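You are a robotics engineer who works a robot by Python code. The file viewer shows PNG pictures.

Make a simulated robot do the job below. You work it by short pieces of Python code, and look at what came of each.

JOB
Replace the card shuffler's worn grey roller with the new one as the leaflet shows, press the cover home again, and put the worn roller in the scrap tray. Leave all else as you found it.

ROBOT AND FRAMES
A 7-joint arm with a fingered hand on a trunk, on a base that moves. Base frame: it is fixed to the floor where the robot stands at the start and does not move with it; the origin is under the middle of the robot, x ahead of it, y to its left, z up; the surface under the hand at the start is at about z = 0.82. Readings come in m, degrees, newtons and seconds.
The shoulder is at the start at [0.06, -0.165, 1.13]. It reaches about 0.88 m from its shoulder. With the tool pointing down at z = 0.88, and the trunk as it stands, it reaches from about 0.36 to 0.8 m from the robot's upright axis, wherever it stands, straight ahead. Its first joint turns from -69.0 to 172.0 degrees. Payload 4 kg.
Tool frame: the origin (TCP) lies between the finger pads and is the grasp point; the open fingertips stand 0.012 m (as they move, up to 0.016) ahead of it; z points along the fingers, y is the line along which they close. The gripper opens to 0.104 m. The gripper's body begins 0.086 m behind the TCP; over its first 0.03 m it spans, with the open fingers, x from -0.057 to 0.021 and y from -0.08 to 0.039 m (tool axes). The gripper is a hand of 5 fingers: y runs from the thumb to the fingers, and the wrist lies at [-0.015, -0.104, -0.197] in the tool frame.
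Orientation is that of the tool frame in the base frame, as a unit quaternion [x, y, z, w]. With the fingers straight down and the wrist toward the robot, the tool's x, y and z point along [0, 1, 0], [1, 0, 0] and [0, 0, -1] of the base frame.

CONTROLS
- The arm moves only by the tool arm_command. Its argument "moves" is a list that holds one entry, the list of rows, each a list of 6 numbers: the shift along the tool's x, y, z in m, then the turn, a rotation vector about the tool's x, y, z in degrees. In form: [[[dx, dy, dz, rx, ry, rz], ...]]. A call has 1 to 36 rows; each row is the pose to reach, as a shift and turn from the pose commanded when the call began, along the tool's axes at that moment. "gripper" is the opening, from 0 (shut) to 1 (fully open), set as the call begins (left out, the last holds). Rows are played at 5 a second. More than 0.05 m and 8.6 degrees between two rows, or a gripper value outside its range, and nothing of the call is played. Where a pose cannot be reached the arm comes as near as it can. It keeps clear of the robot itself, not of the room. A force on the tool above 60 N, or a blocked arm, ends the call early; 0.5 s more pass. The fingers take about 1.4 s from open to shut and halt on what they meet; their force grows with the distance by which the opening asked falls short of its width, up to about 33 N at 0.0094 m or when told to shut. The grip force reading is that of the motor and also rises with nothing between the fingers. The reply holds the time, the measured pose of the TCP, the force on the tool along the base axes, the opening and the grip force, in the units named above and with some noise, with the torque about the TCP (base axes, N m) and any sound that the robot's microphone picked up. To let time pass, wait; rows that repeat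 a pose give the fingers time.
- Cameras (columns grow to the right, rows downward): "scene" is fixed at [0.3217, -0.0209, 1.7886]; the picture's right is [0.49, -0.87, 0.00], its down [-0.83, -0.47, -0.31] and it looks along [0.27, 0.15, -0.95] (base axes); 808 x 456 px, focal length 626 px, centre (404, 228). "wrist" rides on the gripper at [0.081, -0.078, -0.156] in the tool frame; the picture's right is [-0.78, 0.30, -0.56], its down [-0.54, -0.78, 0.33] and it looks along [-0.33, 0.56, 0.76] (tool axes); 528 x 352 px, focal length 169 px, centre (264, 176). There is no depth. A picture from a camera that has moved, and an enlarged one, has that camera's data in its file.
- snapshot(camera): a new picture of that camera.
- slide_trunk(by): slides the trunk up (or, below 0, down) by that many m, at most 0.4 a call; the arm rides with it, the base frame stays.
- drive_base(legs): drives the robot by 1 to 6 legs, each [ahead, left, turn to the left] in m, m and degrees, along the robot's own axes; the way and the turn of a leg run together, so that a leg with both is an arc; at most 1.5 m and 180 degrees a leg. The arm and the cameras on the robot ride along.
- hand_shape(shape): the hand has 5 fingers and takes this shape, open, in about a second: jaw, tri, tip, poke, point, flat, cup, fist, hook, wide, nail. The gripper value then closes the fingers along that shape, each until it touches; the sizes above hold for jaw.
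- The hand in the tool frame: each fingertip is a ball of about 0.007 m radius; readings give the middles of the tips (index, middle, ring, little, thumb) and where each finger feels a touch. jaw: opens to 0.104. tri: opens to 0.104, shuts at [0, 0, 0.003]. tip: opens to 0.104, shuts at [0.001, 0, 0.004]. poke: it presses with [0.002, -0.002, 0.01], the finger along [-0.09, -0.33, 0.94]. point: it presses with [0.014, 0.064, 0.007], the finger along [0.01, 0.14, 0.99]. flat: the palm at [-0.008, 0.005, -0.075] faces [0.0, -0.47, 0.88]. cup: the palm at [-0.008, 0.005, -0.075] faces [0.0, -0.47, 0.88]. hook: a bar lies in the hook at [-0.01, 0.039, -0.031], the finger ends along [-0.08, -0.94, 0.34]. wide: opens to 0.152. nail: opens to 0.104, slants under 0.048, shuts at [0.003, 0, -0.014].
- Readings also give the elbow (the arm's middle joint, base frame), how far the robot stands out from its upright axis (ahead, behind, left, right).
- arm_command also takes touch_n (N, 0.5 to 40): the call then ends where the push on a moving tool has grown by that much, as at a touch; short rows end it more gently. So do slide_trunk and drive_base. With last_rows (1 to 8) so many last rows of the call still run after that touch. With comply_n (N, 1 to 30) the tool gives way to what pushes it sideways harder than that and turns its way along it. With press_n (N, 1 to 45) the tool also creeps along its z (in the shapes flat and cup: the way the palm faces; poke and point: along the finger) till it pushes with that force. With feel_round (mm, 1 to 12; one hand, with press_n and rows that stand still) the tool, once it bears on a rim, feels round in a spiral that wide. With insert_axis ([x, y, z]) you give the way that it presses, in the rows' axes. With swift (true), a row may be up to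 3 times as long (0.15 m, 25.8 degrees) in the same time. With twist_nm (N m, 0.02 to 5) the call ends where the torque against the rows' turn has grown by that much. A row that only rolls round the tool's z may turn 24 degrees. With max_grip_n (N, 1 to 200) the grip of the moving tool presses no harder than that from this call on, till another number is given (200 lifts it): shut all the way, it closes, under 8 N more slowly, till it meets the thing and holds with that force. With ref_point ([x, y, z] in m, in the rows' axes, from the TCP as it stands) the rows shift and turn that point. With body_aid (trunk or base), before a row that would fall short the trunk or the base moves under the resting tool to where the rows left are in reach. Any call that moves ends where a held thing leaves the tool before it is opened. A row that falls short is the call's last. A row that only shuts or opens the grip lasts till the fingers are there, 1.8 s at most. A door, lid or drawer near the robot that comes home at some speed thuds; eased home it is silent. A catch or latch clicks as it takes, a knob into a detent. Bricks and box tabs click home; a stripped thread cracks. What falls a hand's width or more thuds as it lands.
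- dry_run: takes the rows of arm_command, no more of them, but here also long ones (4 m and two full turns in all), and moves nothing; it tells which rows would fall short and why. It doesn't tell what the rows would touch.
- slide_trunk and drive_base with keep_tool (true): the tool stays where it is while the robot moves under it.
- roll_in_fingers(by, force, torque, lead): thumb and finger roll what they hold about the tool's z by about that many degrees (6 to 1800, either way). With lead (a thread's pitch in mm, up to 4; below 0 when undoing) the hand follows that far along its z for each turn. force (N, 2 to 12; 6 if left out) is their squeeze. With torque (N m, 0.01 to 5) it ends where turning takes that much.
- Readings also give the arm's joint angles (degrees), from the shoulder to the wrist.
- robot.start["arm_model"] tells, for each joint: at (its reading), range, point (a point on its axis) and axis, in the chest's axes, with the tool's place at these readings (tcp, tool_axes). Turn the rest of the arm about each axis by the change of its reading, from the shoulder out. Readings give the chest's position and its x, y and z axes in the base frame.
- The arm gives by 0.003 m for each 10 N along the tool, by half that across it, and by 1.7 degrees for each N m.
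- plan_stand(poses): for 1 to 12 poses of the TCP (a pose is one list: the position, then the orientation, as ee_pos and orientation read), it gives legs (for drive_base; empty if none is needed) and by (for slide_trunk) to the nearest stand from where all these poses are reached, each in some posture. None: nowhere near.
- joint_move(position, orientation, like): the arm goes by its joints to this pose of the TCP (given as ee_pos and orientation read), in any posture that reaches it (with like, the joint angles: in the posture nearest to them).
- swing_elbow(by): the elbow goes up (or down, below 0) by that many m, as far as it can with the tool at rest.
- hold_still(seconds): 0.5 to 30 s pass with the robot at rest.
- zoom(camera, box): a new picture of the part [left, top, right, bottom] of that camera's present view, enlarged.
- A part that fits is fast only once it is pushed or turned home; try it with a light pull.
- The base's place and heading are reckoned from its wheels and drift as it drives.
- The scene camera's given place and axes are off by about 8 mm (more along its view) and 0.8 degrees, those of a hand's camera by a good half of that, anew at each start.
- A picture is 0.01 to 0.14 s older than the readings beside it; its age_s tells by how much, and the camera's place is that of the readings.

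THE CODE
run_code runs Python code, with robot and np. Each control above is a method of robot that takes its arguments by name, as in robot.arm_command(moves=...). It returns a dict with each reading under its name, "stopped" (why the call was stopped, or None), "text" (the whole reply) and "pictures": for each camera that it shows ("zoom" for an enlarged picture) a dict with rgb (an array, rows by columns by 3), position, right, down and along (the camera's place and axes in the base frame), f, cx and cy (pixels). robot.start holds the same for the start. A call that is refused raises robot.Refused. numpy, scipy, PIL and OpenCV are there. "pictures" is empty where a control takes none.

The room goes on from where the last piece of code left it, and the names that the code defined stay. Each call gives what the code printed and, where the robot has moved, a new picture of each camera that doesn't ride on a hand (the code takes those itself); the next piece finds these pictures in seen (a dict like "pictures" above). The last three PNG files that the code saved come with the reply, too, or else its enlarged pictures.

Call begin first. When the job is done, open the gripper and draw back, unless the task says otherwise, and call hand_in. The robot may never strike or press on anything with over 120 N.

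Request:
begin()

```text
The code runs in /workdir/runs/start0.
clock: 0.0
ee_pos: [0.5224, -0.0164, 1.1118]
orientation: [0.707, 0.707, 0.0, -0.002]
wrist_force: [0.7, 1.0, 0.0]
moment: [-0.01, 0.04, 0.0]
opening: 0.1037
finger_force: 0.0
shape: jaw
fingertips: [[0.0064, 0.0572, 0.0037], [-0.0109, 0.0583, 0.0043], [-0.028, 0.059, -0.0002], [-0.0431, 0.056, -0.0193], [0.0006, -0.0592, 0.0016]]
joint angles: [95.5, 28.7, -63.8, 108.2, -114.0, 106.6, -110.5]
elbow: [0.3635, -0.3147, 1.1662]
trunk travel left (down, up): [-0.625, 0.285]
robot x, y, heading: [-0.0033, 0.0019, 0.1]
stands out: [0.598, 0.24, 0.24, 0.388]
chest position: [0.0026, -0.0027, 1.1293]
chest axes: [[1.0, 0.0, -0.0028], [0.0, 1.0, 0.0018], [0.0028, -0.0018, 1.0]]
at 0 s; pictures: scene
```

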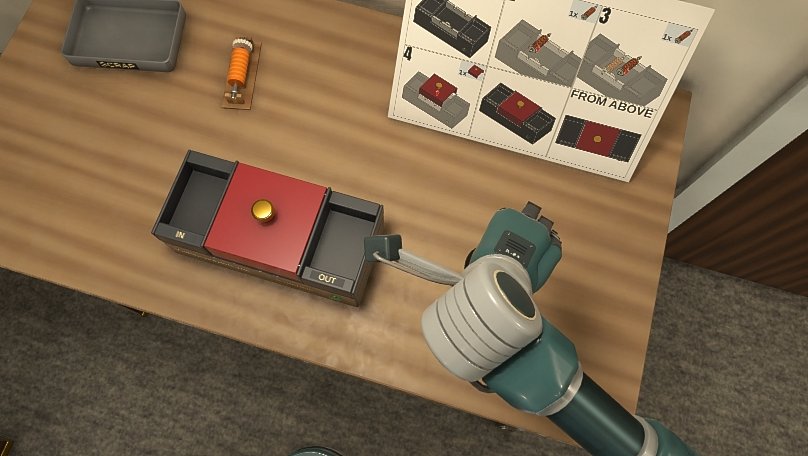

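```python
from PIL import Image
import json
print(robot.start.keys())
print(robot.start["arm_model"])
def save(p, name):
    Image.fromarray(np.asarray(p["rgb"]).astype(np.uint8)).save(name)
r = robot.zoom(camera="scene", box=[380,0,720,190])
print(r["text"])
save(r["pictures"]["zoom"], "z1.png")
r = robot.zoom(camera="scene", box=[140,130,410,320])
save(r["pictures"]["zoom"], "z2.png")
r = robot.snapshot(camera="wrist")
print({k:v for k,v in r["pictures"]["wrist"].items() if k!='rgb'})
save(r["pictures"]["wrist"], "w1.png")
```

```text
dict_keys(['stopped', 'text', 'clock', 'ee_pos', 'orientation', 'wrist_force', 'moment', 'opening', 'finger_force', 'shape', 'fingertips', 'joint angles', 'elbow', 'trunk travel left (down, up)', 'robot x, y, heading', 'stands out', 'chest position', 'chest axes', 'pictures', 'arm_model'])
{'at': [95.47, 28.7, -63.84, 108.23, -114.04, 106.64, -110.47], 'range': [[-66.0, 170.0], [-23.0, 147.0], [-147.0, 147.0], [2.0, 144.0], [-164.0, 164.0], [-115.0, 115.0], [-172.0, 172.0]], 'point': [[0.0569, -0.093, 0.0002], [0.0569, -0.163, 0.0004], [0.1459, -0.2119, 0.0092], [0.3614, -0.3104, 0.0395], [0.3899, -0.2226, 0.088], [0.4102, -0.027, 0.1812], [0.4435, -0.0272, 0.1375]], 'axis': [[0.0, -1.0, 0.0018], [0.0981, -0.0018, -0.9952], [0.8729, -0.4801, 0.0869], [-0.2988, -0.3851, 0.8732], [0.0934, 0.8988, 0.4284], [-0.7457, 0.3482, -0.5681], [0.6054, -0.0021, -0.7959]], 'slides': [False, False, False, False, False, False, False], 'tcp': [0.5156, -0.0126, -0.0156], 'tool_axes': [[-0.0001, 1.0, -0.0027], [1.0, 0.0001, 0.0044], [0.0044, -0.0027, -1.0]]}
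2.38 times; it has an f, cx and cy of its own
{'position': array([0.4457, 0.0659, 1.2665]), 'right': array([ 0.2965, -0.7766,  0.5559]), 'down': array([-0.777 , -0.5346, -0.3325]), 'along': array([ 0.5554, -0.3333, -0.7618]), 'f': 168.8, 'cx': 264.0, 'cy': 176.0, 'age_s': 0.113}
at 0 s; pictures: z1.png, z2.png, w1.png
```

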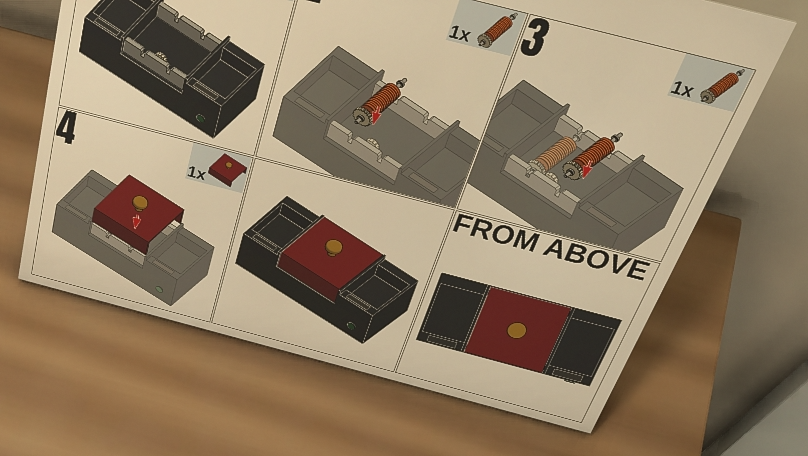

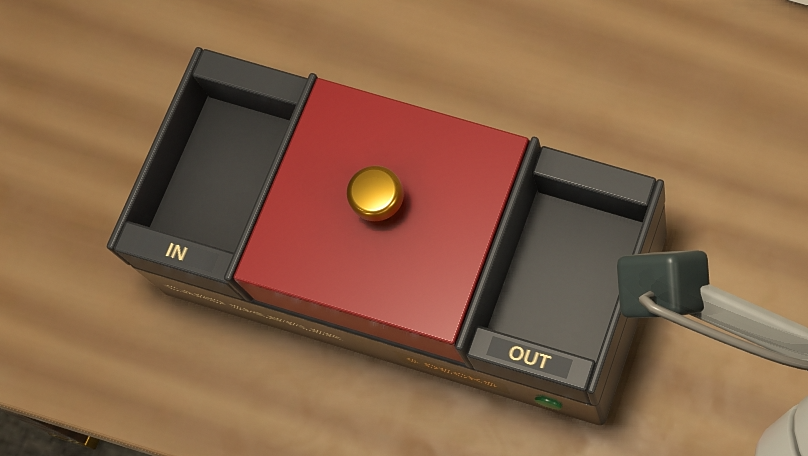

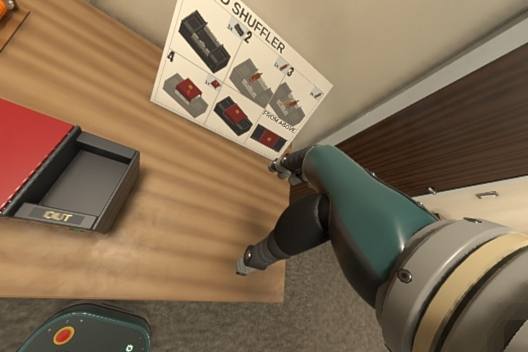

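```python
r = robot.zoom(camera="scene", box=[485,10,615,100]); save(r["pictures"]["zoom"], "z1.png")
r = robot.zoom(camera="scene", box=[565,20,695,110]); save(r["pictures"]["zoom"], "z2.png")
r = robot.zoom(camera="scene", box=[170,30,310,116]); save(r["pictures"]["zoom"], "z3.png")
print({k:v for k,v in r["pictures"]["zoom"].items() if k!='rgb'})
print({k:v for k,v in robot.start["pictures"]["scene"].items() if k!='rgb'})
```

```text
{'position': array([ 0.3217, -0.0209,  1.7886]), 'right': array([ 0.4902, -0.8716,  0.    ]), 'down': array([-0.8273, -0.4653, -0.3147]), 'along': array([ 0.2743,  0.1543, -0.9492]), 'f': 3321.5, 'cx': 1273.6, 'cy': 1049.9, 'age_s': 0.083}
{'position': array([ 0.3217, -0.0209,  1.7886]), 'right': array([ 0.4902, -0.8716,  0.    ]), 'down': array([-0.8273, -0.4653, -0.3147]), 'along': array([ 0.2743,  0.1543, -0.9492]), 'f': 626.4, 'cx': 404.0, 'cy': 228.0, 'age_s': 0.083}
at 0 s; pictures: z1.png, z2.png, z3.png
```

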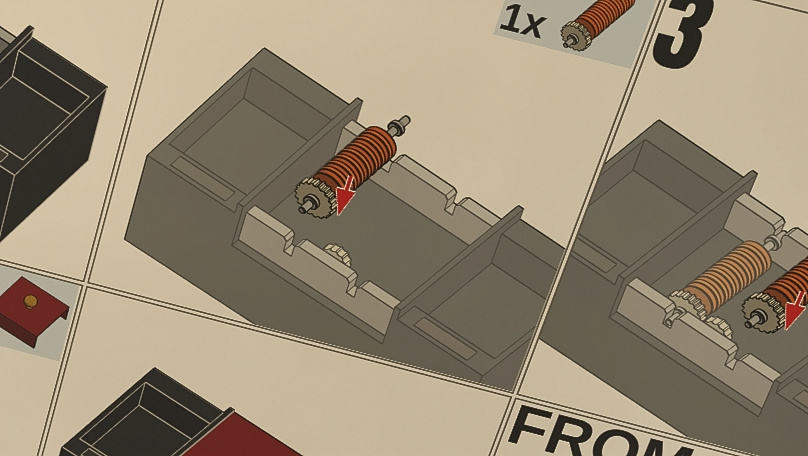

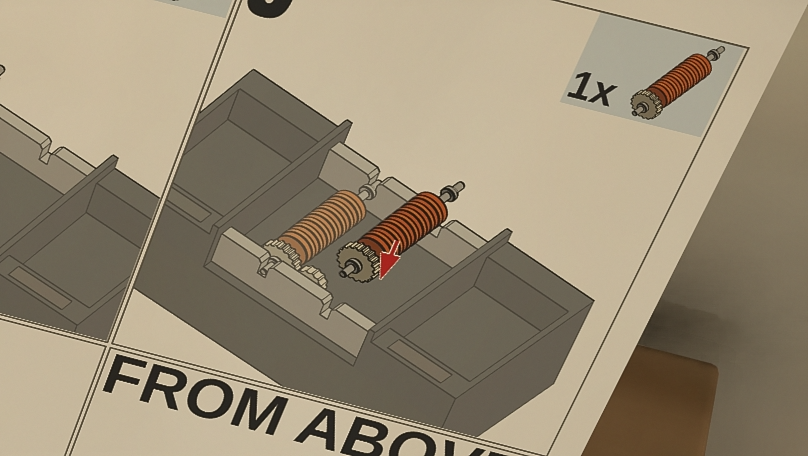

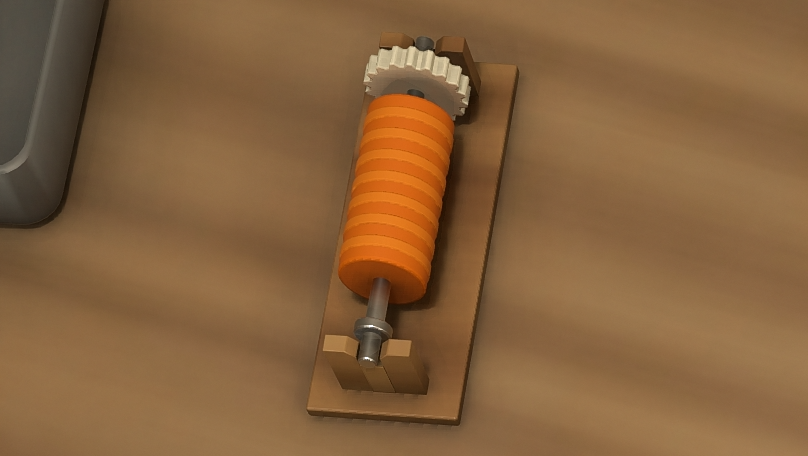

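```python
from scipy.spatial.transform import Rotation as Rot
np.set_printoptions(precision=4, suppress=True, linewidth=150)
S0 = robot.start["pictures"]["scene"]
def ray(p,u,v):
    d = np.array(p["along"])+np.array(p["right"])*(u-p["cx"])/p["f"]+np.array(p["down"])*(v-p["cy"])/p["f"]
    return np.array(p["position"]), d/np.linalg.norm(d)
def onz(p,u,v,z):
    o,d = ray(p,u,v); return o+d*(z-o[2])/d[2]
def proj(p,X):
    d=np.array(X)-np.array(p["position"]); zz=d@np.array(p["along"])
    return np.array([p["cx"]+p["f"]*(d@np.array(p["right"]))/zz, p["cy"]+p["f"]*(d@np.array(p["down"]))/zz])
def tri(obs):
    A=np.zeros((3,3));b=np.zeros(3)
    for p,u,v in obs:
        o,d=ray(p,u,v); M=np.eye(3)-np.outer(d,d); A+=M; b+=M@o
    X=np.linalg.solve(A,b)
    return X,[proj(p,X)-[u,v] for p,u,v in obs]
for n,(u,v,z) in dict(knob=(262,210,.92),c1=(238,163,.9),c2=(326,188,.9),c3=(297,273,.9),c4=(206,247,.9),bl=(152,234,.89),br=(356,294,.89),brb=(360,305,.82),tl=(189,151,.89),tr=(384,206,.89),rol=(238,65,.85),st1=(222,107,.82),st2=(250,109,.82),st3=(261,42,.82),tray=(123,35,.82),tb1=(0,268,.82),tb2=(630,440,.82),tb3=(691,90,.82),lf1=(389,117,.82),lf2=(629,181,.82)).items():
    print(n,onz(S0,u,v,z))
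r = robot.zoom(camera="scene", box=[390,0,520,75]); save(r["pictures"]["zoom"], "z1.png")
r = robot.zoom(camera="scene", box=[390,50,530,135]); save(r["pictures"]["zoom"], "z2.png")
r = robot.zoom(camera="wrist", box=[140,0,340,150]); save(r["pictures"]["zoom"], "z3.png")
```

```text
knob [0.4944 0.3166 0.92  ]
c1 [0.5449 0.3994 0.9   ]
c2 [0.5762 0.2589 0.9   ]
c3 [0.4416 0.2258 0.9   ]
c4 [0.4091 0.3644 0.9   ]
bl [0.387  0.4514 0.89  ]
br [0.4585 0.1365 0.89  ]
brb [0.4572 0.1343 0.82  ]
tl [0.5267 0.4831 0.89  ]
tr [0.5973 0.1692 0.89  ]
rol [0.7109 0.5271 0.85  ]
st1 [0.6397 0.5214 0.82  ]
st2 [0.6603 0.4768 0.82  ]
st3 [0.7836 0.5353 0.82  ]
tray [0.6732 0.7618 0.82  ]
tb1 [0.2271 0.6653 0.82  ]
tb2 [ 0.4787 -0.3123  0.82  ]
tb3 [ 1.0715 -0.1778  0.82  ]
lf1 [0.7653 0.2584 0.82  ]
lf2 [ 0.858  -0.1505  0.82  ]
at 0 s; pictures: z1.png, z2.png, z3.png
```

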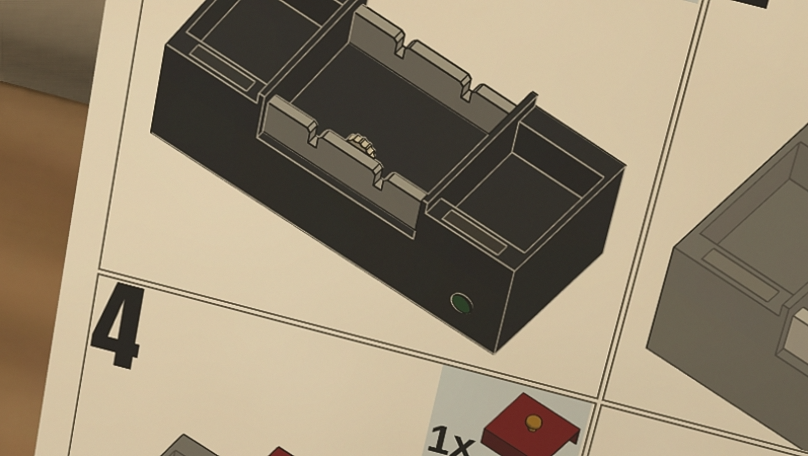

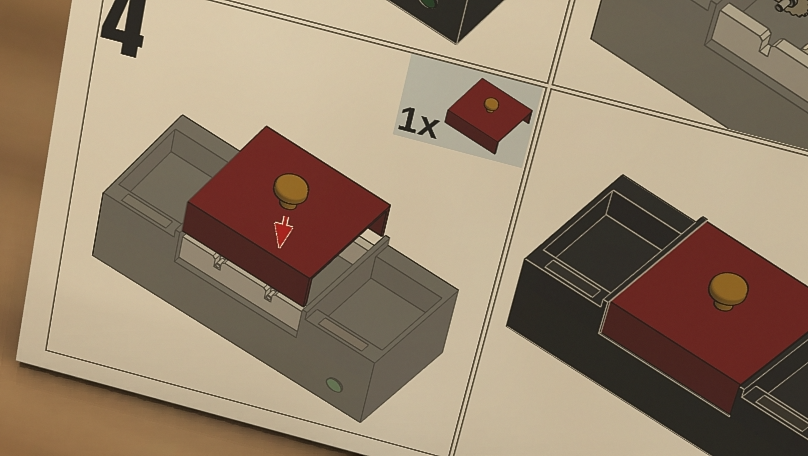

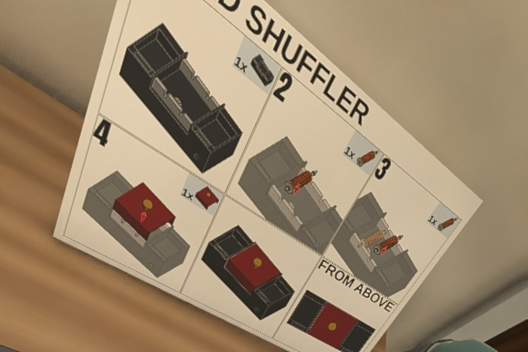

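```python
def Rdown(yaw):
    # yaw = heading of tool y axis in base frame (0 = start)
    a=np.radians(yaw); y=np.array([np.cos(a),np.sin(a),0]); z=np.array([0,0,-1.]); x=np.cross(y,z)
    return np.column_stack([x,y,z])
def pose(p,R): return list(map(float,p))+list(map(float,Rot.from_matrix(R).as_quat()))
print(onz(S0,5,448,0.0),onz(S0,5,448,0.45),onz(S0,5,448,0.8), onz(S0,135,312,0.7), onz(S0,505,428,0.7), onz(S0,315,450,0.25))
P=dict(knob=([.494,.317,.92],13),rolA=([.71,.527,.85],115),rolB=([.71,.527,.85],-65),slotA=([.49,.31,.87],103),slotB=([.49,.31,.87],-77),tray=([.67,.76,.86],103))
for k,(p,y) in P.items():
    r=robot.plan_stand(poses=[pose(p,Rdown(y))]); print(k,r["text"])
for ks in (["knob","rolA","slotB","slotA","tray"],["knob","rolB","slotA","tray"]):
    r=robot.plan_stand(poses=[pose(P[k][0],Rdown(P[k][1])) for k in ks]); print(ks,r["text"])
r = robot.zoom(camera="scene", box=[0,280,320,456]); save(r["pictures"]["zoom"], "z1.png")
```

```text
[-0.2327  0.9007  0.    ] [-0.0933  0.6689  0.45  ] [0.0152 0.4885 0.8   ] [0.2699 0.491  0.7   ] [ 0.4142 -0.1607  0.7   ] [0.1933 0.1433 0.25  ]
knob legs: [[0.075, 0.0, 0.0]]
by: 0.0
rolA legs: [[0.3, 0.3, 0.0]]
by: 0.0
rolB legs: [[0.225, 0.45, 0.0]]
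by: 0.0
slotA legs: [[0.075, 0.075, 0.0]]
by: 0.0
slotB legs: [[0.075, 0.15, 0.0]]
by: 0.0
tray legs: [[0.225, 0.45, 0.0], [0.0, 0.0, 15.0]]
by: 0.0
['knob', 'rolA', 'slotB', 'slotA', 'tray'] legs: [[0.15, 0.45, 0.0], [0.0, 0.0, 60.0]]
by: 0.2
['knob', 'rolB', 'slotA', 'tray'] legs: [[0.075, 0.525, 0.0], [0.0, 0.0, 30.0]]
by: -0.1
at 0 s; pictures: scene, z1.png
```

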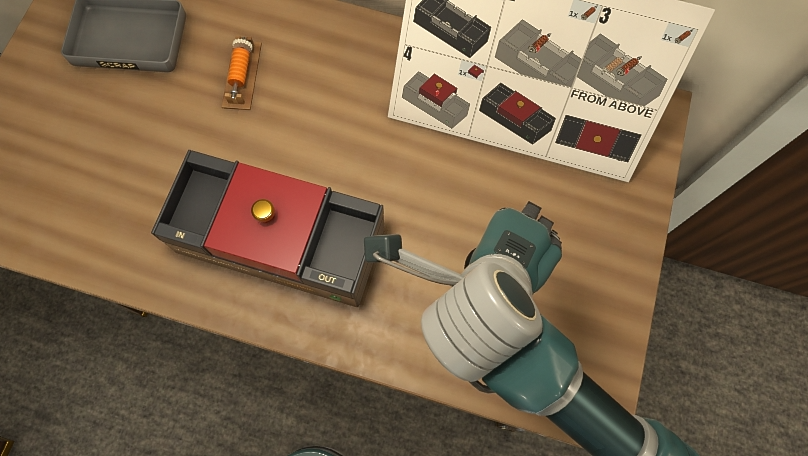

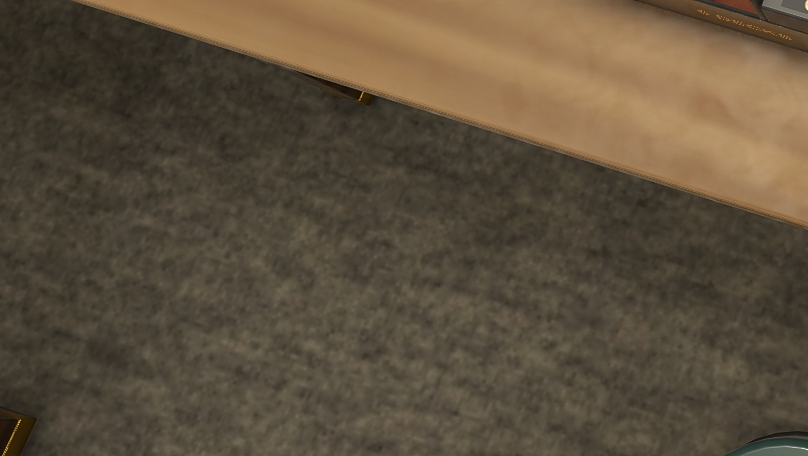

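```python
from scipy.optimize import least_squares
AM=robot.start["arm_model"]
q0=np.array(AM["at"]); QR=np.array(AM["range"]); PT=np.array(AM["point"]); AX=np.array(AM["axis"]); AX/=np.linalg.norm(AX,axis=1)[:,None]
TCP0=np.array(AM["tcp"]); TA=np.array(AM["tool_axes"]).T
def rod(a,t):
    K=np.array([[0,-a[2],a[1]],[a[2],0,-a[0]],[-a[1],a[0],0]]); return np.eye(3)+np.sin(t)*K+(1-np.cos(t))*K@K
def fk(q,full=False):
    R=np.eye(3);t=np.zeros(3);pts=[];axs=[]
    for i in range(7):
        pts.append(R@PT[i]+t); axs.append(R@AX[i])
        Ri=rod(AX[i],np.radians(q[i]-q0[i])); ti=PT[i]-Ri@PT[i]
        t=R@ti+t; R=R@Ri
    if full: return R@TCP0+t,R@TA,np.array(pts),np.array(axs)
    return R@TCP0+t,R@TA
QM=QR.mean(1); QH=(QR[:,1]-QR[:,0])/2
def ik(p,R,qi,it=60,w=0.5):
    q=np.array(qi,float)
    for k in range(it):
        pp,RR,pts,axs=fk(q,True)
        e=np.r_[p-pp,0.3*Rot.from_matrix(R@RR.T).as_rotvec()]
        J=np.vstack([np.cross(axs,pp-pts).T,0.3*axs.T])
        Jp=J.T@np.linalg.inv(J@J.T+1e-4*np.eye(6))
        u=(q-QM)/QH
        g=-w*0.1*u**7 if k<it-10 else 0*u
        dq=Jp@e+(np.eye(7)-Jp@J)@g
        m=np.abs(dq).max()
        if m>0.3: dq*=0.3/m
        q=np.clip(q+np.degrees(dq),QR[:,0]+1,QR[:,1]-1)
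    pp,RR,pts,axs=fk(q,True)
    err=np.linalg.norm(np.r_[p-pp,0.3*Rot.from_matrix(R@RR.T).as_rotvec()])
    return q,err,pts
def tochest(p,R,st):
    x,y,h,z=st; Rc=Rot.from_euler('z',h,degrees=True).as_matrix()
    return Rc.T@(np.array(p)-[x,y,z]),Rc.T@R
rng=np.random.default_rng(0)
import time
t0=time.time()
for st in [(0.0,0.5,15,1.13),(0.0,0.5,15,1.3),(0.0,0.6,15,1.2),(0.0,0.5,40,1.2)]:
    print(st)
    for k,(p,y) in P.items():
        pc,Rc=tochest(p,Rdown(y),st); best=None
        for j in range(6):
            qi=q0 if j==0 else QM+QH*rng.uniform(-.8,.8,7)
            q,e,pts=ik(pc,Rc,qi)
            mg=np.minimum(q-QR[:,0],QR[:,1]-q).min()
            sc=e*1000-(mg if e<0.002 else 0)
            if best is None or sc<best[0]: best=(sc,q,e,mg,pts[3][2]+st[3])
        print("  ",k,np.round(best[1]),round(best[2],3),round(best[3]),round(best[4],2))
print(time.time()-t0)
```

```text
(0.0, 0.5, 15, 1.13)
   knob [  62.   92.  -65.  131. -119.   60. -130.] 0.0 13 1.14
   rolA [ 76.  15. -44.  20.  82. -96. -99.] 0.022 18 1.06
   rolB [  94.   11. -121.   49.   80.  -88.  119.] 0.0 26 1.14
   slotA [ 105.   80. -118.   99.  -52.   67.   98.] 0.0 29 1.14
   slotB [  27.  -17.   20.  120.  -67. -109.   36.] 0.0 6 0.85
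   tray [  81.  -10.  -32.    6. -114.   77.  100.] 0.023 4 1.1
(0.0, 0.5, 15, 1.3)
   knob [ 58.  83. -93. 121.  28. -43.  70.] 0.0 23 1.27
   rolA [  74.   18. -117.   23.  154.  -69. -112.] 0.057 10 1.2
   rolB [ 66.  -6. -63.   7.  20. -75. 105.] 0.001 5 1.17
   slotA [ 61.  71. -94.  86. -53.  54.  84.] 0.0 53 1.24
   slotB [  83.   52. -125.  106. -123.   87.  -20.] 0.0 22 1.26
   tray [ 63.  -3. -63.  20. -87.  63.  99.] 0.072 18 1.16
(0.0, 0.6, 15, 1.2)
   knob [-28.  58.  33. 122.  57. -69.  14.] 0.0 22 1.04
   rolA [  77.   17. -127.    3.  -16.   92.   61.] 0.026 1 1.12
   rolB [  86.   25. -113.   58.   66.  -84.  120.] 0.0 31 1.17
   slotA [ 58.  84. -78.  85. -53.  73.  81.] 0.0 42 1.17
   slotB [  82.   77. -106.  116. -128.   97.  -42.] 0.0 18 1.18
   tray [ 77.   3. -90.  14. 125. -72. -87.] 0.0 12 1.13
(0.0, 0.5, 40, 1.2)
   knob [ 26. 128. -78. 134.  11. -23. 109.] 0.0 10 1.38
   rolA [ 68.  54. -79.  37. -54.  81.  79.] 0.0 34 1.13
   rolB [  46.   -3.   38.   70.  117.   91. -116.] 0.0 20 0.98
   slotA [  98.  116. -118.  101.  122.  -66.  -90.] 0.0 29 1.17
   slotB [ -20.  112.  -25.  127. -114.   76.  -15.] 0.0 17 1.31
   tray [ 58.  27. -30.  43.  73. -78. -67.] 0.0 37 1.05
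13.796919107437134
at 0 s; pictures: none, as the robot has not moved
```

```python
nT=np.array([.968,.25]); tT=np.array([-.25,.968])
seq=[("knob",[.494,.317,.92],13),("knobup",[.494,.317,1.02],13),("slotL",[.487,.34,.87],103),("slotR",[.5,.28,.87],103),("slotup",[.49,.31,1.0],103),("mid",[.58,.5,1.0],30),("tray",[.66,.74,.86],-20),("rolup",[.71,.527,.97],-65),("rolB",[.71,.527,.85],-65)]
res=[]
t0=time.time()
for a in (0.08,):
  for b in (0.45,0.53,0.6):
    for h in (15,30,45):
      for z in (1.13,1.22):
        xy=a*nT+b*tT; st=(xy[0],xy[1],h,z); q=q0.copy(); out=[]
        for k,p,y in seq:
            pc,Rc=tochest(p,Rdown(y),st); q,e,pts=ik(pc,Rc,q,it=30,w=1.0)
            mg=np.minimum(q-QR[:,0],QR[:,1]-q).min()
            out.append(int(mg) if e<0.002 else -int(e*1000))
        print(a,b,h,z,out)
print(time.time()-t0)
```

```text
0.08 0.45 15 1.13 [17, 20, -385, -426, -333, 24, -14, -2, -17]
0.08 0.45 15 1.22 [21, 17, -432, -478, -377, 24, -43, -4, -22]
0.08 0.45 30 1.13 [12, 14, -434, -489, -389, 32, 32, 10, 21]
0.08 0.45 30 1.22 [15, 12, -479, -522, -419, 29, 22, 14, 28]
0.08 0.45 45 1.13 [9, 12, -396, -438, -343, 28, 32, 12, 21]
0.08 0.45 45 1.22 [13, 9, -446, -494, -384, 23, 32, 18, 29]
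0.08 0.53 15 1.13 [25, 24, -451, -502, -412, 15, 20, 17, 19]
0.08 0.53 15 1.22 [28, 25, -503, -562, -446, 15, 13, 23, -11]
0.08 0.53 30 1.13 [20, 22, -505, -561, -454, 21, 32, 12, 23]
0.08 0.53 30 1.22 [23, 20, -568, -607, -504, 22, 19, 16, 30]
0.08 0.53 45 1.13 [11, 9, -458, -517, -432, 17, 31, 13, 24]
0.08 0.53 45 1.22 [19, 8, -513, -576, -460, 20, 28, 21, 33]
0.08 0.6 15 1.13 [15, 11, -523, -612, -504, 6, 26, 20, 23]
0.08 0.6 15 1.22 [22, 15, -602, -702, -530, 7, 23, 26, -9]
0.08 0.6 30 1.13 [12, 7, -573, -636, -511, 9, 24, 13, 25]
0.08 0.6 30 1.22 [28, 12, -697, -731, -566, 12, 21, 20, 34]
0.08 0.6 45 1.13 [2, -3, -531, -621, -554, 4, 31, 15, 27]
0.08 0.6 45 1.22 [19, 4, 10, 13, 15, 7, -79, 8, -112]
8.233205795288086
at 0 s; pictures: none, as the robot has not moved
```

```python
qf=q0.copy(); qf[4]+=180; qf[5]*=-1; qf[6]+=180
print(fk(qf),fk(q0))
t0=time.time()
for a in (0.08,):
  for b in (0.45,0.53,0.6):
    for h in (15,30,45):
      for z in (1.13,1.22):
        xy=a*nT+b*tT; st=(xy[0],xy[1],h,z); q=qf.copy(); out=[]
        for k,p,y in seq:
            pc,Rc=tochest(p,Rdown(y),st); q,e,pts=ik(pc,Rc,q,it=30,w=1.0)
            mg=np.minimum(q-QR[:,0],QR[:,1]-q).min()
            out.append(int(mg) if e<0.002 else -int(e*1000))
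            if (b,h,z)==(0.53,30,1.22): print("    ",k,np.round(q),pts[3])
        print(a,b,h,z,out)
print(time.time()-t0)
```

```text
(array([ 0.5156, -0.0125, -0.0156]), array([[ 0.    ,  1.    ,  0.0043],
       [ 1.    , -0.    , -0.0027],
       [-0.0027,  0.0043, -1.    ]])) (array([ 0.5156, -0.0126, -0.0156]), array([[-0.0001,  1.    ,  0.0044],
       [ 1.    ,  0.0001, -0.0027],
       [-0.0027,  0.0044, -1.    ]]))
0.08 0.45 15 1.13 [17, 20, 41, 36, 25, 40, -14, -2, -18]
0.08 0.45 15 1.22 [21, 17, 50, 45, 35, 43, -43, -3, -23]
0.08 0.45 30 1.13 [12, 14, 39, 35, 29, 35, 29, 5, 16]
0.08 0.45 30 1.22 [15, 12, 37, 31, 36, 34, 26, 9, 23]
0.08 0.45 45 1.13 [9, 12, 32, 30, 26, 28, 23, 2, 15]
0.08 0.45 45 1.22 [13, 9, 27, 30, 11, 20, -206, -10, -145]
0.08 0.53 15 1.13 [25, 27, 35, 29, 18, 44, 20, 15, 19]
0.08 0.53 15 1.22 [28, 25, 44, 37, 28, 44, 13, 20, -11]
0.08 0.53 30 1.13 [20, 23, 35, 32, 21, 37, 29, 8, 19]
     knob [ 54. 108. -83. 120.  51. -33.  55.] [-0.0128 -0.492   0.0537]
     knobup [ 55. 115. -67. 123.  74. -43.  40.] [-0.0445 -0.4778  0.0815]
     slotL [ 67.  90. -95.  87. 134. -61. -97.] [ 0.0735 -0.5031 -0.0077]
     slotR [  64.   91.  -93.   77.  138.  -68. -107.] [ 0.0699 -0.5032 -0.0065]
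     slotup [ 75.  98. -81.  89. 129. -80. -87.] [ 0.0326 -0.5025  0.0105]
     mid [ 74.  79. -76. 108.  67. -57.  34.] [ 0.137  -0.4936 -0.0168]
     tray [ 70.  19. -80.  52.  36. -78.  89.] [ 0.3662 -0.2576 -0.1065]
     rolup [  80.   36.  -78.   52.   45. -102.  107.] [ 0.3397 -0.3469 -0.0465]
     rolB [ 70.  30. -80.  41.  44. -89. 110.] [ 0.344  -0.3178 -0.0975]
0.08 0.53 30 1.22 [23, 20, 30, 25, 34, 36, 37, 13, 26]
0.08 0.53 45 1.13 [11, 10, 29, 29, 17, 32, 23, 3, 16]
0.08 0.53 45 1.22 [19, 8, 27, 25, 28, 30, 35, 13, 26]
0.08 0.6 15 1.13 [34, 36, 28, 21, 11, 47, 32, 18, 23]
0.08 0.6 15 1.22 [36, 34, 37, 29, 21, 48, 27, 23, -8]
0.08 0.6 30 1.13 [30, 29, 33, 27, 13, 42, 31, 11, 22]
0.08 0.6 30 1.22 [33, 27, 25, 21, 26, 41, 39, 17, 30]
0.08 0.6 45 1.13 [9, 9, 27, 21, 11, 36, 25, 5, 19]
0.08 0.6 45 1.22 [18, 8, 24, 20, 20, 36, 40, 18, 32]
9.045845985412598
at 0 s; pictures: none, as the robot has not moved
```

```python
last=robot.start
def state(r):
    global last
    last=r
    return r
def cur():
    return np.array(last["ee_pos"]), Rot.from_quat(last["orientation"]).as_matrix()
def chest(r=None):
    r=r or last
    return np.array(r["chest position"]), np.array(r["chest axes"]).T
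def myik(p,R,qi=None,**k):
    c,Rc=chest(); 
    return ik(Rc.T@(np.array(p)-c),Rc.T@R,last["joint angles"] if qi is None else qi,**k)
def brief(r):
    print("stop:",r["stopped"],"| pos",r["ee_pos"],"| F",r["wrist_force"],"M",r["moment"],"| open",r["opening"],"ff",r["finger_force"],"| q",r["joint angles"])
q,e,pts=myik([0.45,0.08,1.15],Rdown(80),qf); print(q,e,pts)
ps=pose([0.45,0.08,1.15],Rdown(80))
r=state(robot.joint_move(position=ps[:3],orientation=ps[3:],like=list(map(float,q))))
print(r["text"])
def wsnap(name=None,scale=2):
    p=robot.snapshot(camera="wrist")["pictures"]["wrist"]
    if name: Image.fromarray(np.asarray(p["rgb"]).astype(np.uint8)).resize((528*scale,352*scale),Image.BICUBIC).save(name)
    return p
W=wsnap("w1.png")
```

```text
[ 95.4259  23.0792 -57.9409  97.3949 101.4867 -85.9511  -0.8607] 6.505451131374541e-16 [[ 0.0569 -0.093   0.0002]
 [ 0.0569 -0.163   0.0004]
 [ 0.1502 -0.2029  0.0095]
 [ 0.3738 -0.2806  0.0422]
 [ 0.4089 -0.2019  0.101 ]
 [ 0.4435 -0.0225  0.2192]
 [ 0.4493  0.0101  0.1753]]
clock: 6.3
ee_pos: [0.4498, 0.0799, 1.1498]
orientation: [0.087, 0.996, 0.002, -0.001]
wrist_force: [0.0, -0.6, 0.0]
moment: [0.0, 0.0, 0.05]
opening: 0.1039
finger_force: 0.1
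shape: jaw
fingertips: [[0.0064, 0.0572, 0.0037], [-0.0109, 0.0583, 0.0043], [-0.028, 0.059, -0.0002], [-0.0431, 0.056, -0.0193], [0.0006, -0.0592, 0.0016]]
joint angles: [96.1, 23.3, -58.4, 98.1, 102.0, -85.3, -0.2]
elbow: [0.3725, -0.2849, 1.1742]
trunk travel left (down, up): [-0.625, 0.285]
robot x, y, heading: [-0.0033, 0.0019, 0.1]
stands out: [0.515, 0.24, 0.24, 0.361]
chest position: [0.0025, -0.0017, 1.1292]
chest axes: [[1.0, 0.0, -0.0028], [0.0, 1.0, 0.0014], [0.0028, -0.0014, 1.0]]
at 6 s; pictures: scene, w1.png
```

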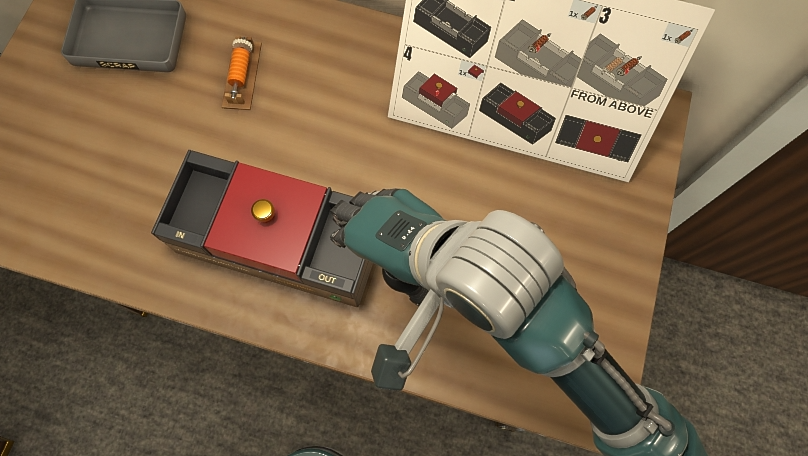

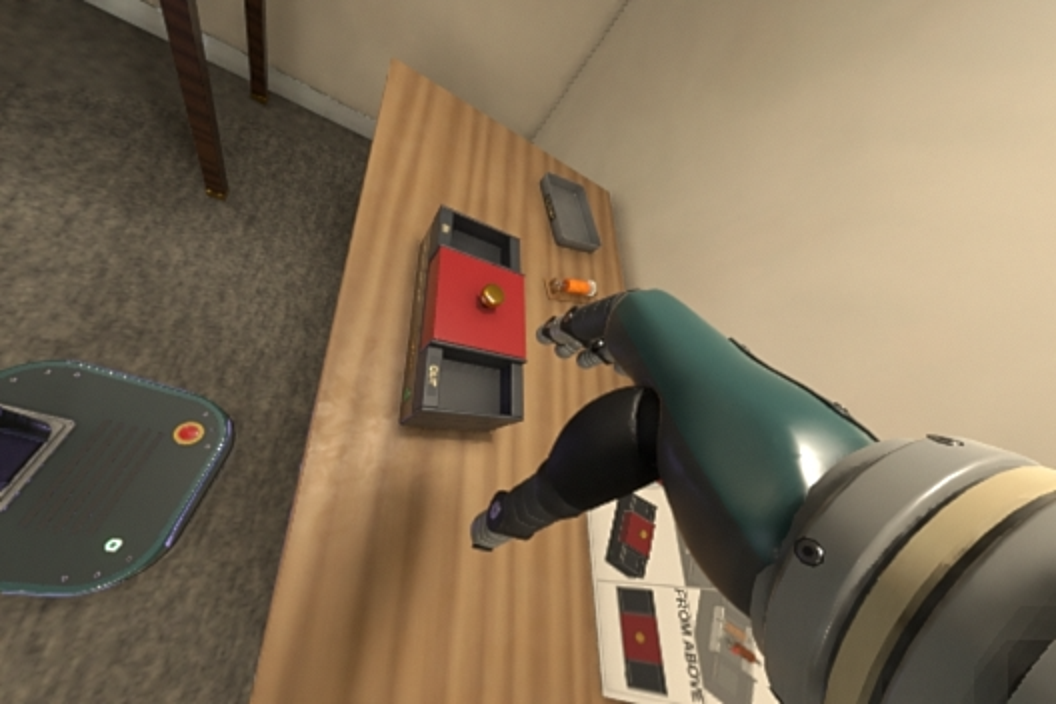

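```python
cmd_p,cmd_R=np.array([0.45,0.08,1.15]),Rdown(80)
def rows_to(p,R,step=0.03,ang=6.0,p0=None,R0=None,hold=0):
    p0=cmd_p if p0 is None else p0; R0=cmd_R if R0 is None else R0
    d=R0.T@(np.array(p)-p0); rv=Rot.from_matrix(R0.T@R).as_rotvec(degrees=True)
    n=max(1,int(np.ceil(np.linalg.norm(d)/step-1e-6)),int(np.ceil(np.linalg.norm(rv)/ang-1e-6)))
    rows=[list(map(float,np.r_[d*(i+1)/n,rv*(i+1)/n])) for i in range(n)]
    return rows+[rows[-1]]*hold
def go(p,R=None,step=0.03,ang=6.0,hold=0,quiet=False,**k):
    global cmd_p,cmd_R
    R=cmd_R if R is None else R
    rows=rows_to(p,R,step,ang,hold=hold)
    assert len(rows)<=36,len(rows)
    r=state(robot.arm_command(moves=[rows],**k))
    pm,Rm=cur()
    if r["stopped"] is None and np.linalg.norm(pm-np.array(p))<0.012:
        cmd_p,cmd_R=np.array(p,float),R
    else:
        cmd_p,cmd_R=pm,Rm
    if not quiet: brief(r)
    return r
print(onz(W,217/2,195/2,0),onz(W,260/2,100/2,0),onz(W,392/2,60/2,.82),onz(W,250/2,700/2,.82))
r=go([0.45,0.08,1.15],Rdown(150))
print(r["text"])
W2=wsnap("w1.png")
```

```text
[-0.2376  0.8926 -0.    ] [-0.3496  1.4025  0.    ] [0.1873 0.8377 0.82  ] [ 0.4056 -0.1426  0.82  ]
stop: None | pos [0.4517, 0.0807, 1.1505] | F [-0.4, 1.3, 0.3] M [-0.02, -0.05, -0.01] | open 0.1039 ff 0.0 | q [103.1, 9.1, -69.4, 67.0, 133.1, -109.6, -73.1]
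clock: 9.2
ee_pos: [0.4517, 0.0807, 1.1505]
orientation: [-0.499, 0.866, 0.0, 0.0]
wrist_force: [-0.4, 1.3, 0.3]
moment: [-0.02, -0.05, -0.01]
opening: 0.1039
finger_force: 0.0
shape: jaw
fingertips: [[0.0064, 0.0572, 0.0037], [-0.0109, 0.0583, 0.0043], [-0.028, 0.059, -0.0002], [-0.0431, 0.056, -0.0193], [0.0006, -0.0592, 0.0016]]
joint angles: [103.1, 9.1, -69.4, 67.0, 133.1, -109.6, -73.1]
elbow: [0.3911, -0.1965, 1.2095]
joints allow a turn about the tool's z of: [260.0, -30.0]
trunk travel left (down, up): [-0.625, 0.285]
robot x, y, heading: [-0.0033, 0.0019, 0.1]
stands out: [0.608, 0.24, 0.24, 0.279]
chest position: [0.0039, -0.0008, 1.1267]
chest axes: [[1.0, 0.0, -0.003], [0.0, 1.0, 0.0008], [0.003, -0.0008, 1.0]]
at 9 s; pictures: scene, w1.png
```

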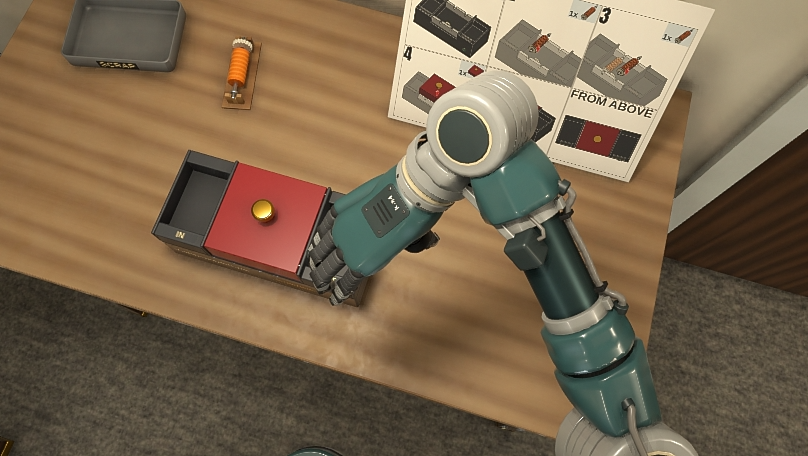

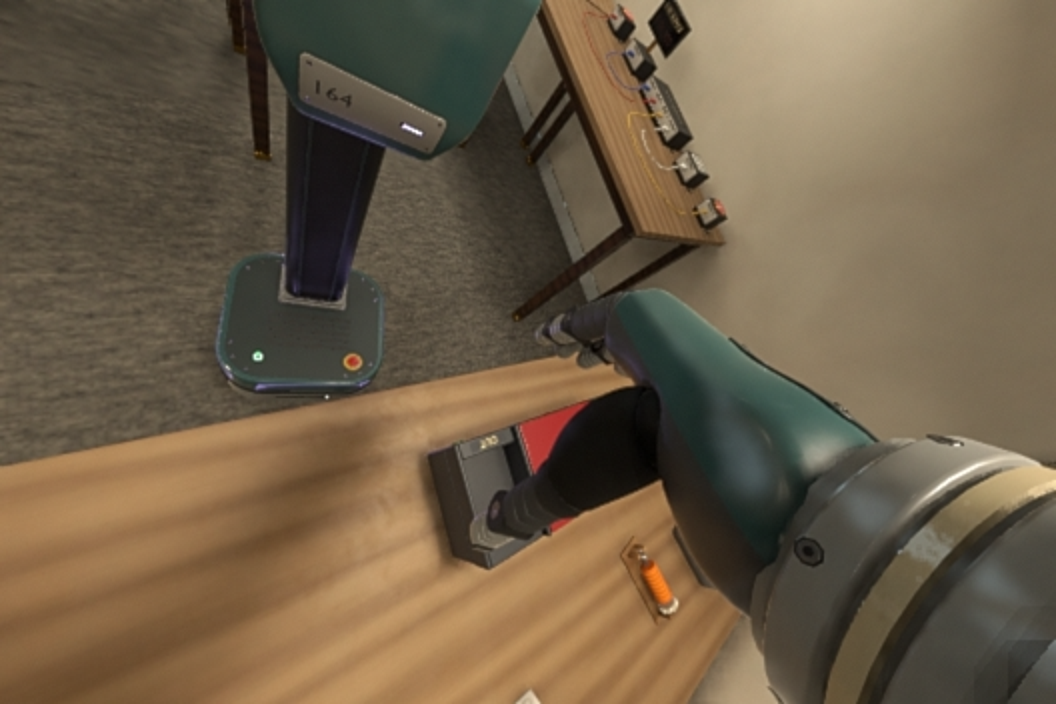

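```python
print(onz(W2,517/2,318/2,0),onz(W2,530/2,163/2,0),onz(W2,635/2,233/2,0.8),onz(W2,545/2,10/2,0.8))
r=go([0.45,-0.05,1.15],Rdown(50))
r=state(robot.slide_trunk(by=0.07)); brief(r)
r=state(robot.drive_base(legs=[[0,0,14.5],[0.07,0.55,0],[0,0,10]])); print(r["text"])
cmd_p,cmd_R=cur()
W3=wsnap("w1.png")
```

```text
[-0.2399  0.9043  0.    ] [-1.4274  1.1801  0.    ] [-0.1704  0.8363  0.8   ] [-1.1148  0.6489  0.8   ]
stop: None | pos [0.4485, -0.0505, 1.1505] | F [-0.1, -0.3, 0.0] M [0.0, 0.03, 0.02] | open 0.1039 ff 0.1 | q [118.1, 49.8, -83.3, 113.0, 107.0, -72.6, 19.1]
stop: None | pos [0.4503, -0.0505, 1.219] | F [0.0, 0.5, -0.5] M [0.05, 0.02, 0.02] | open 0.1039 ff 0.1 | q [118.3, 49.8, -83.8, 113.0, 107.1, -72.3, 18.8]
clock: 19.6
ee_pos: [0.3598, 0.6913, 1.2205]
orientation: [0.136, 0.991, 0.0, -0.002]
wrist_force: [0.3, -0.4, 0.6]
moment: [-0.02, 0.01, 0.03]
opening: 0.1039
finger_force: 0.0
shape: jaw
fingertips: [[0.0064, 0.0572, 0.0037], [-0.0109, 0.0583, 0.0043], [-0.028, 0.059, -0.0002], [-0.0431, 0.056, -0.0193], [0.0006, -0.0592, 0.0016]]
joint angles: [118.4, 49.7, -83.7, 112.9, 107.2, -72.4, 18.8]
elbow: [0.3404, 0.2882, 1.3144]
trunk travel left (down, up): [-0.694, 0.216]
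robot x, y, heading: [-0.0688, 0.5544, 24.3]
stands out: [0.53, 0.24, 0.24, 0.482]
chest position: [-0.0662, 0.5502, 1.1997]
chest axes: [[0.9112, 0.412, -0.0023], [-0.412, 0.9112, 0.0023], [0.0031, -0.0012, 1.0]]
at 20 s; pictures: scene, w1.png
```

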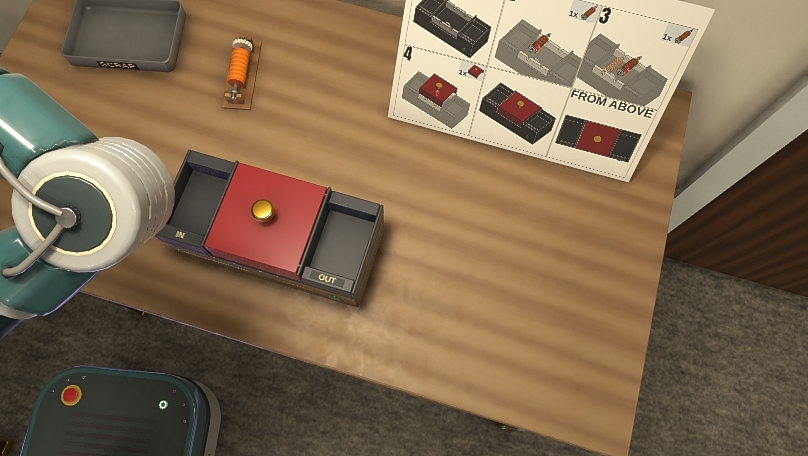

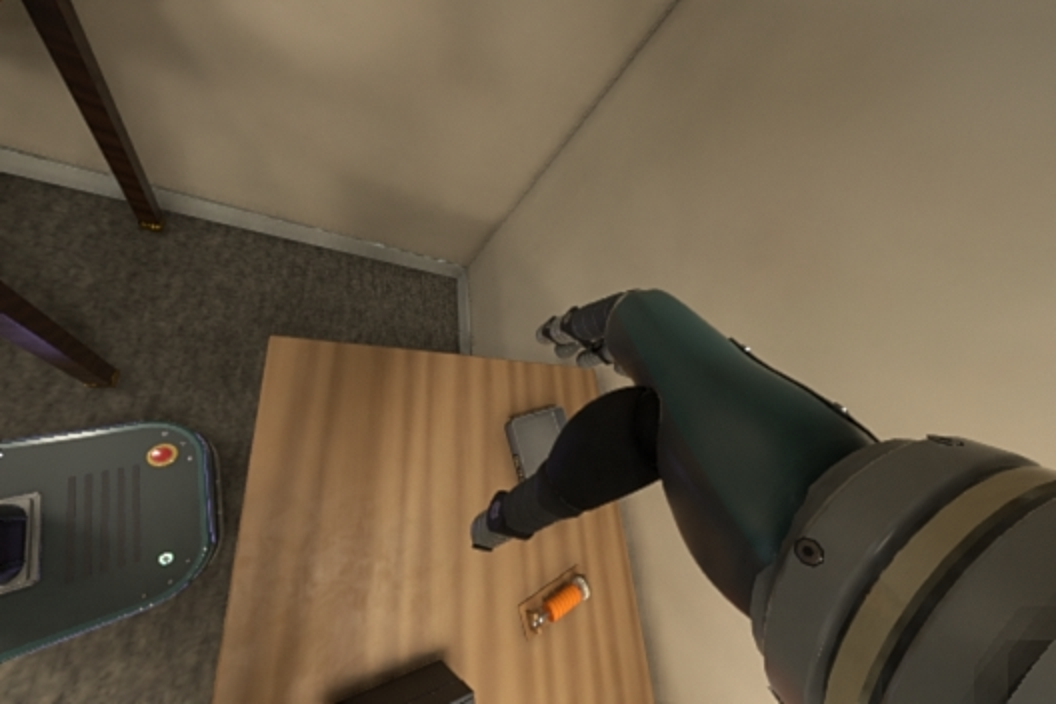

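```python
import pickle
def mosaic(cam="wrist",box=None,k=3):
    W_,H_=(528,352) if cam=="wrist" else (808,456)
    box=box or [0,0,W_,H_]
    tw,th=W_/k,H_/k
    nx=int(np.ceil((box[2]-box[0])/tw-1e-6)); ny=int(np.ceil((box[3]-box[1])/th-1e-6))
    img=np.zeros((ny*H_,nx*W_,3),np.uint8); first=None
    for j in range(ny):
        for i in range(nx):
            b=[box[0]+i*tw,box[1]+j*th,box[0]+(i+1)*tw,box[1]+(j+1)*th]
            p=robot.zoom(camera=cam,box=b)["pictures"]["zoom"]
            if first is None: first=dict(p)
            else:
                if abs(p["cx"]+i*W_-first["cx"])>0.3 or abs(p["cy"]+j*H_-first["cy"])>0.3: print("tile mismatch",i,j,p["cx"]+i*W_-first["cx"],p["cy"]+j*H_-first["cy"])
            img[j*H_:(j+1)*H_,i*W_:(i+1)*W_]=p["rgb"]
    first["rgb"]=img; first["tcp"],first["R"]=cur()
    return first
V={}
r=go([0.49,0.31,1.12],Rdown(13))
r=go([0.50,0.27,1.02],Rdown(13),hold=3)
V["a"]=mosaic(box=[0,88,396,352],k=4); save(V["a"],"a.png"); print(V["a"]["rgb"].shape,{k:v for k,v in V["a"].items() if k!="rgb"})
```

```text
stop: None | pos [0.4894, 0.3112, 1.118] | F [0.0, -0.4, 1.0] M [0.01, 0.01, 0.02] | open 0.1039 ff 0.1 | q [110.3, 100.3, -84.1, 115.2, 81.6, -81.5, 25.4]
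stop: None | pos [0.5015, 0.2709, 1.0187] | F [0.0, 0.3, 0.3] M [-0.01, -0.02, -0.01] | open 0.1039 ff 0.1 | q [105.4, 107.4, -97.5, 113.5, 76.6, -63.3, 19.7]
(1056, 1584, 3) {'position': array([0.4081, 0.3337, 1.1729]), 'right': array([ 0.4632, -0.6883,  0.5582]), 'down': array([-0.637 , -0.6965, -0.3303]), 'along': array([ 0.6161, -0.2026, -0.7612]), 'f': 675.2, 'cx': 1056.0, 'cy': 352.0, 'age_s': 0.115, 'tcp': array([0.5015, 0.2709, 1.0187]), 'R': array([[-0.2235,  0.9747,  0.0016],
       [ 0.9747,  0.2235, -0.0012],
       [-0.0016,  0.0012, -1.    ]])}
at 25 s; pictures: scene, a.png
```

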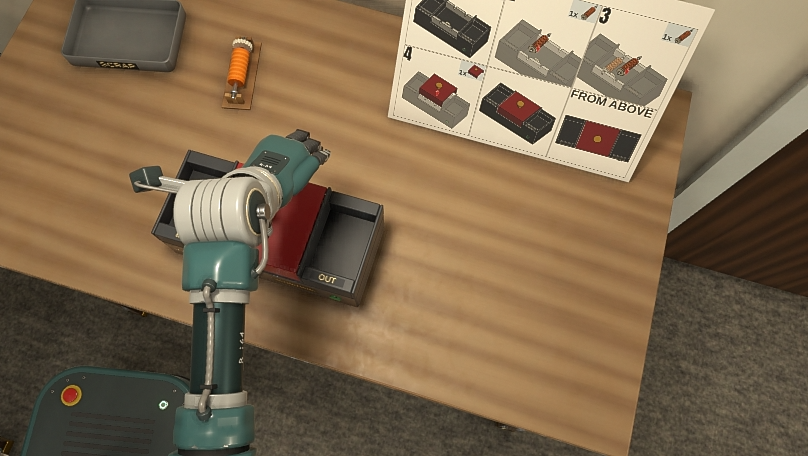

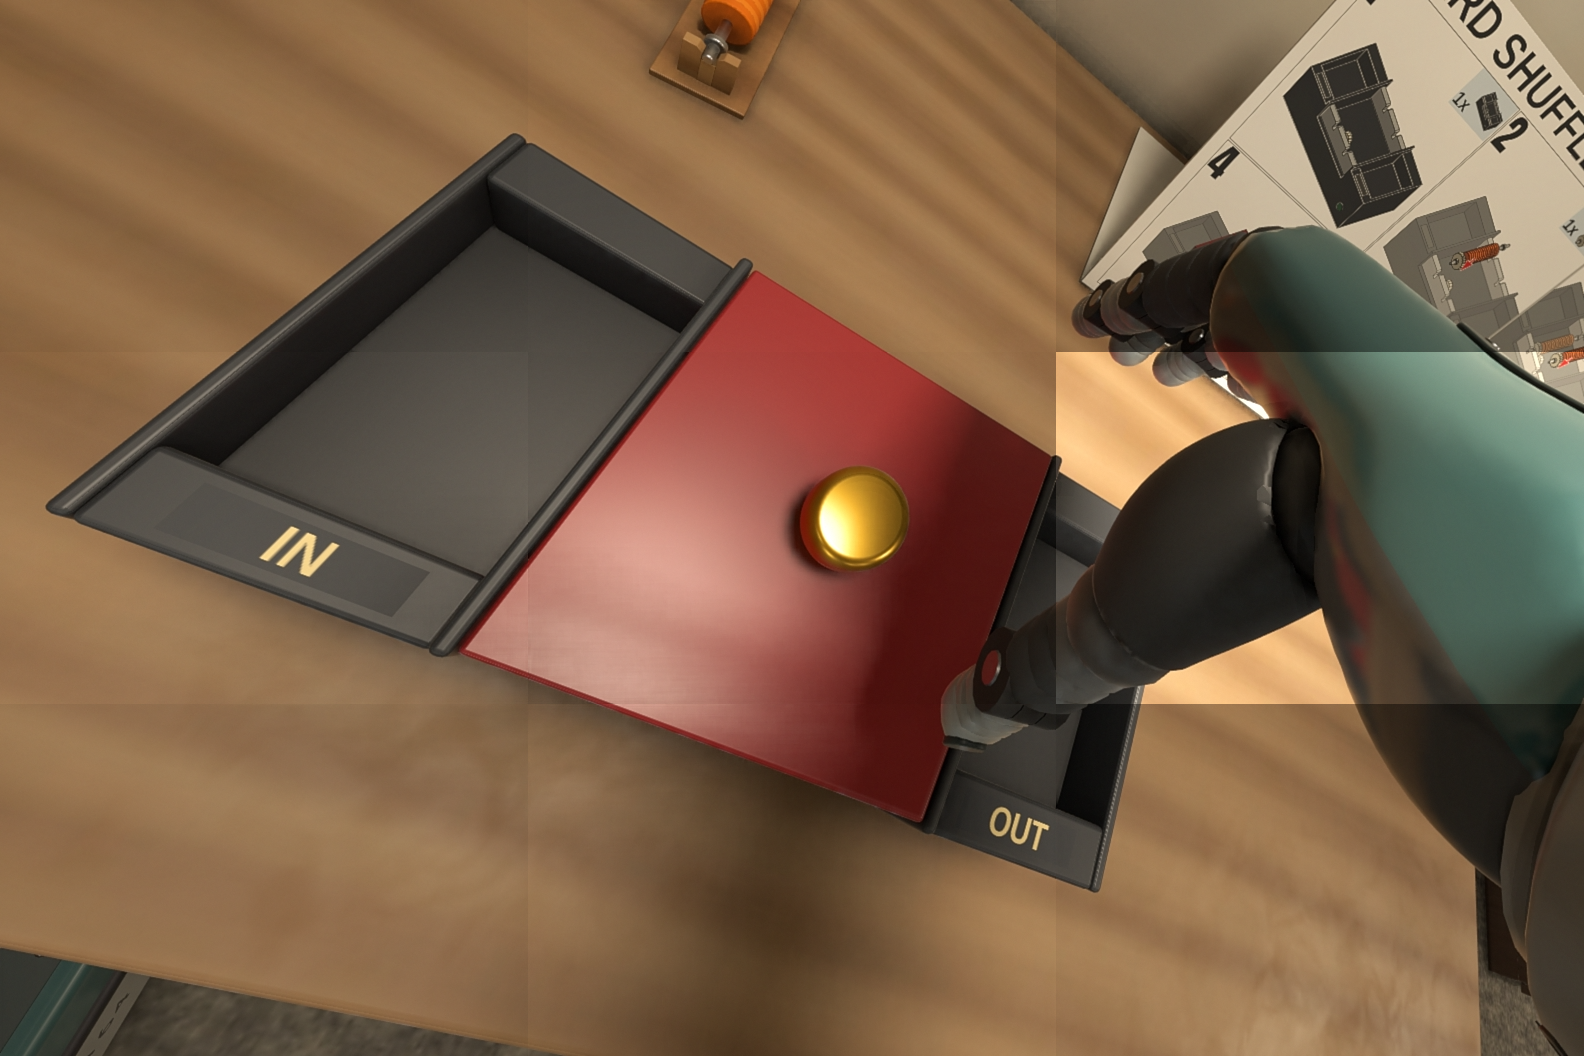

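```python
r=go([0.53,0.31,1.02],Rdown(103),hold=3)
V["b"]=mosaic(box=[0,88,396,352],k=4); save(V["b"],"b.png")
r=go([0.47,0.30,1.05],Rdown(13))
r=go([0.47,0.26,1.02],Rdown(-45),hold=3)
V["c"]=mosaic(box=[0,88,396,352],k=4); save(V["c"],"c.png")
```

```text
stop: None | pos [0.5312, 0.3111, 1.0211] | F [0.0, -0.2, 0.6] M [0.04, -0.02, -0.02] | open 0.1039 ff 0.1 | q [101.5, 81.9, -99.2, 72.9, 127.9, -90.3, -86.7]
stop: None | pos [0.4686, 0.3011, 1.0509] | F [0.2, -0.1, -0.8] M [0.02, -0.04, 0.02] | open 0.1039 ff 0.1 | q [104.7, 108.2, -89.6, 121.6, 77.5, -70.8, 25.8]
stop: None | pos [0.4697, 0.2609, 1.0188] | F [0.8, 0.1, 0.4] M [0.0, -0.01, 0.02] | open 0.1039 ff 0.1 | q [96.3, 100.0, -90.0, 124.2, 54.9, -96.6, 89.4]
at 35 s; pictures: scene, b.png, c.png
```

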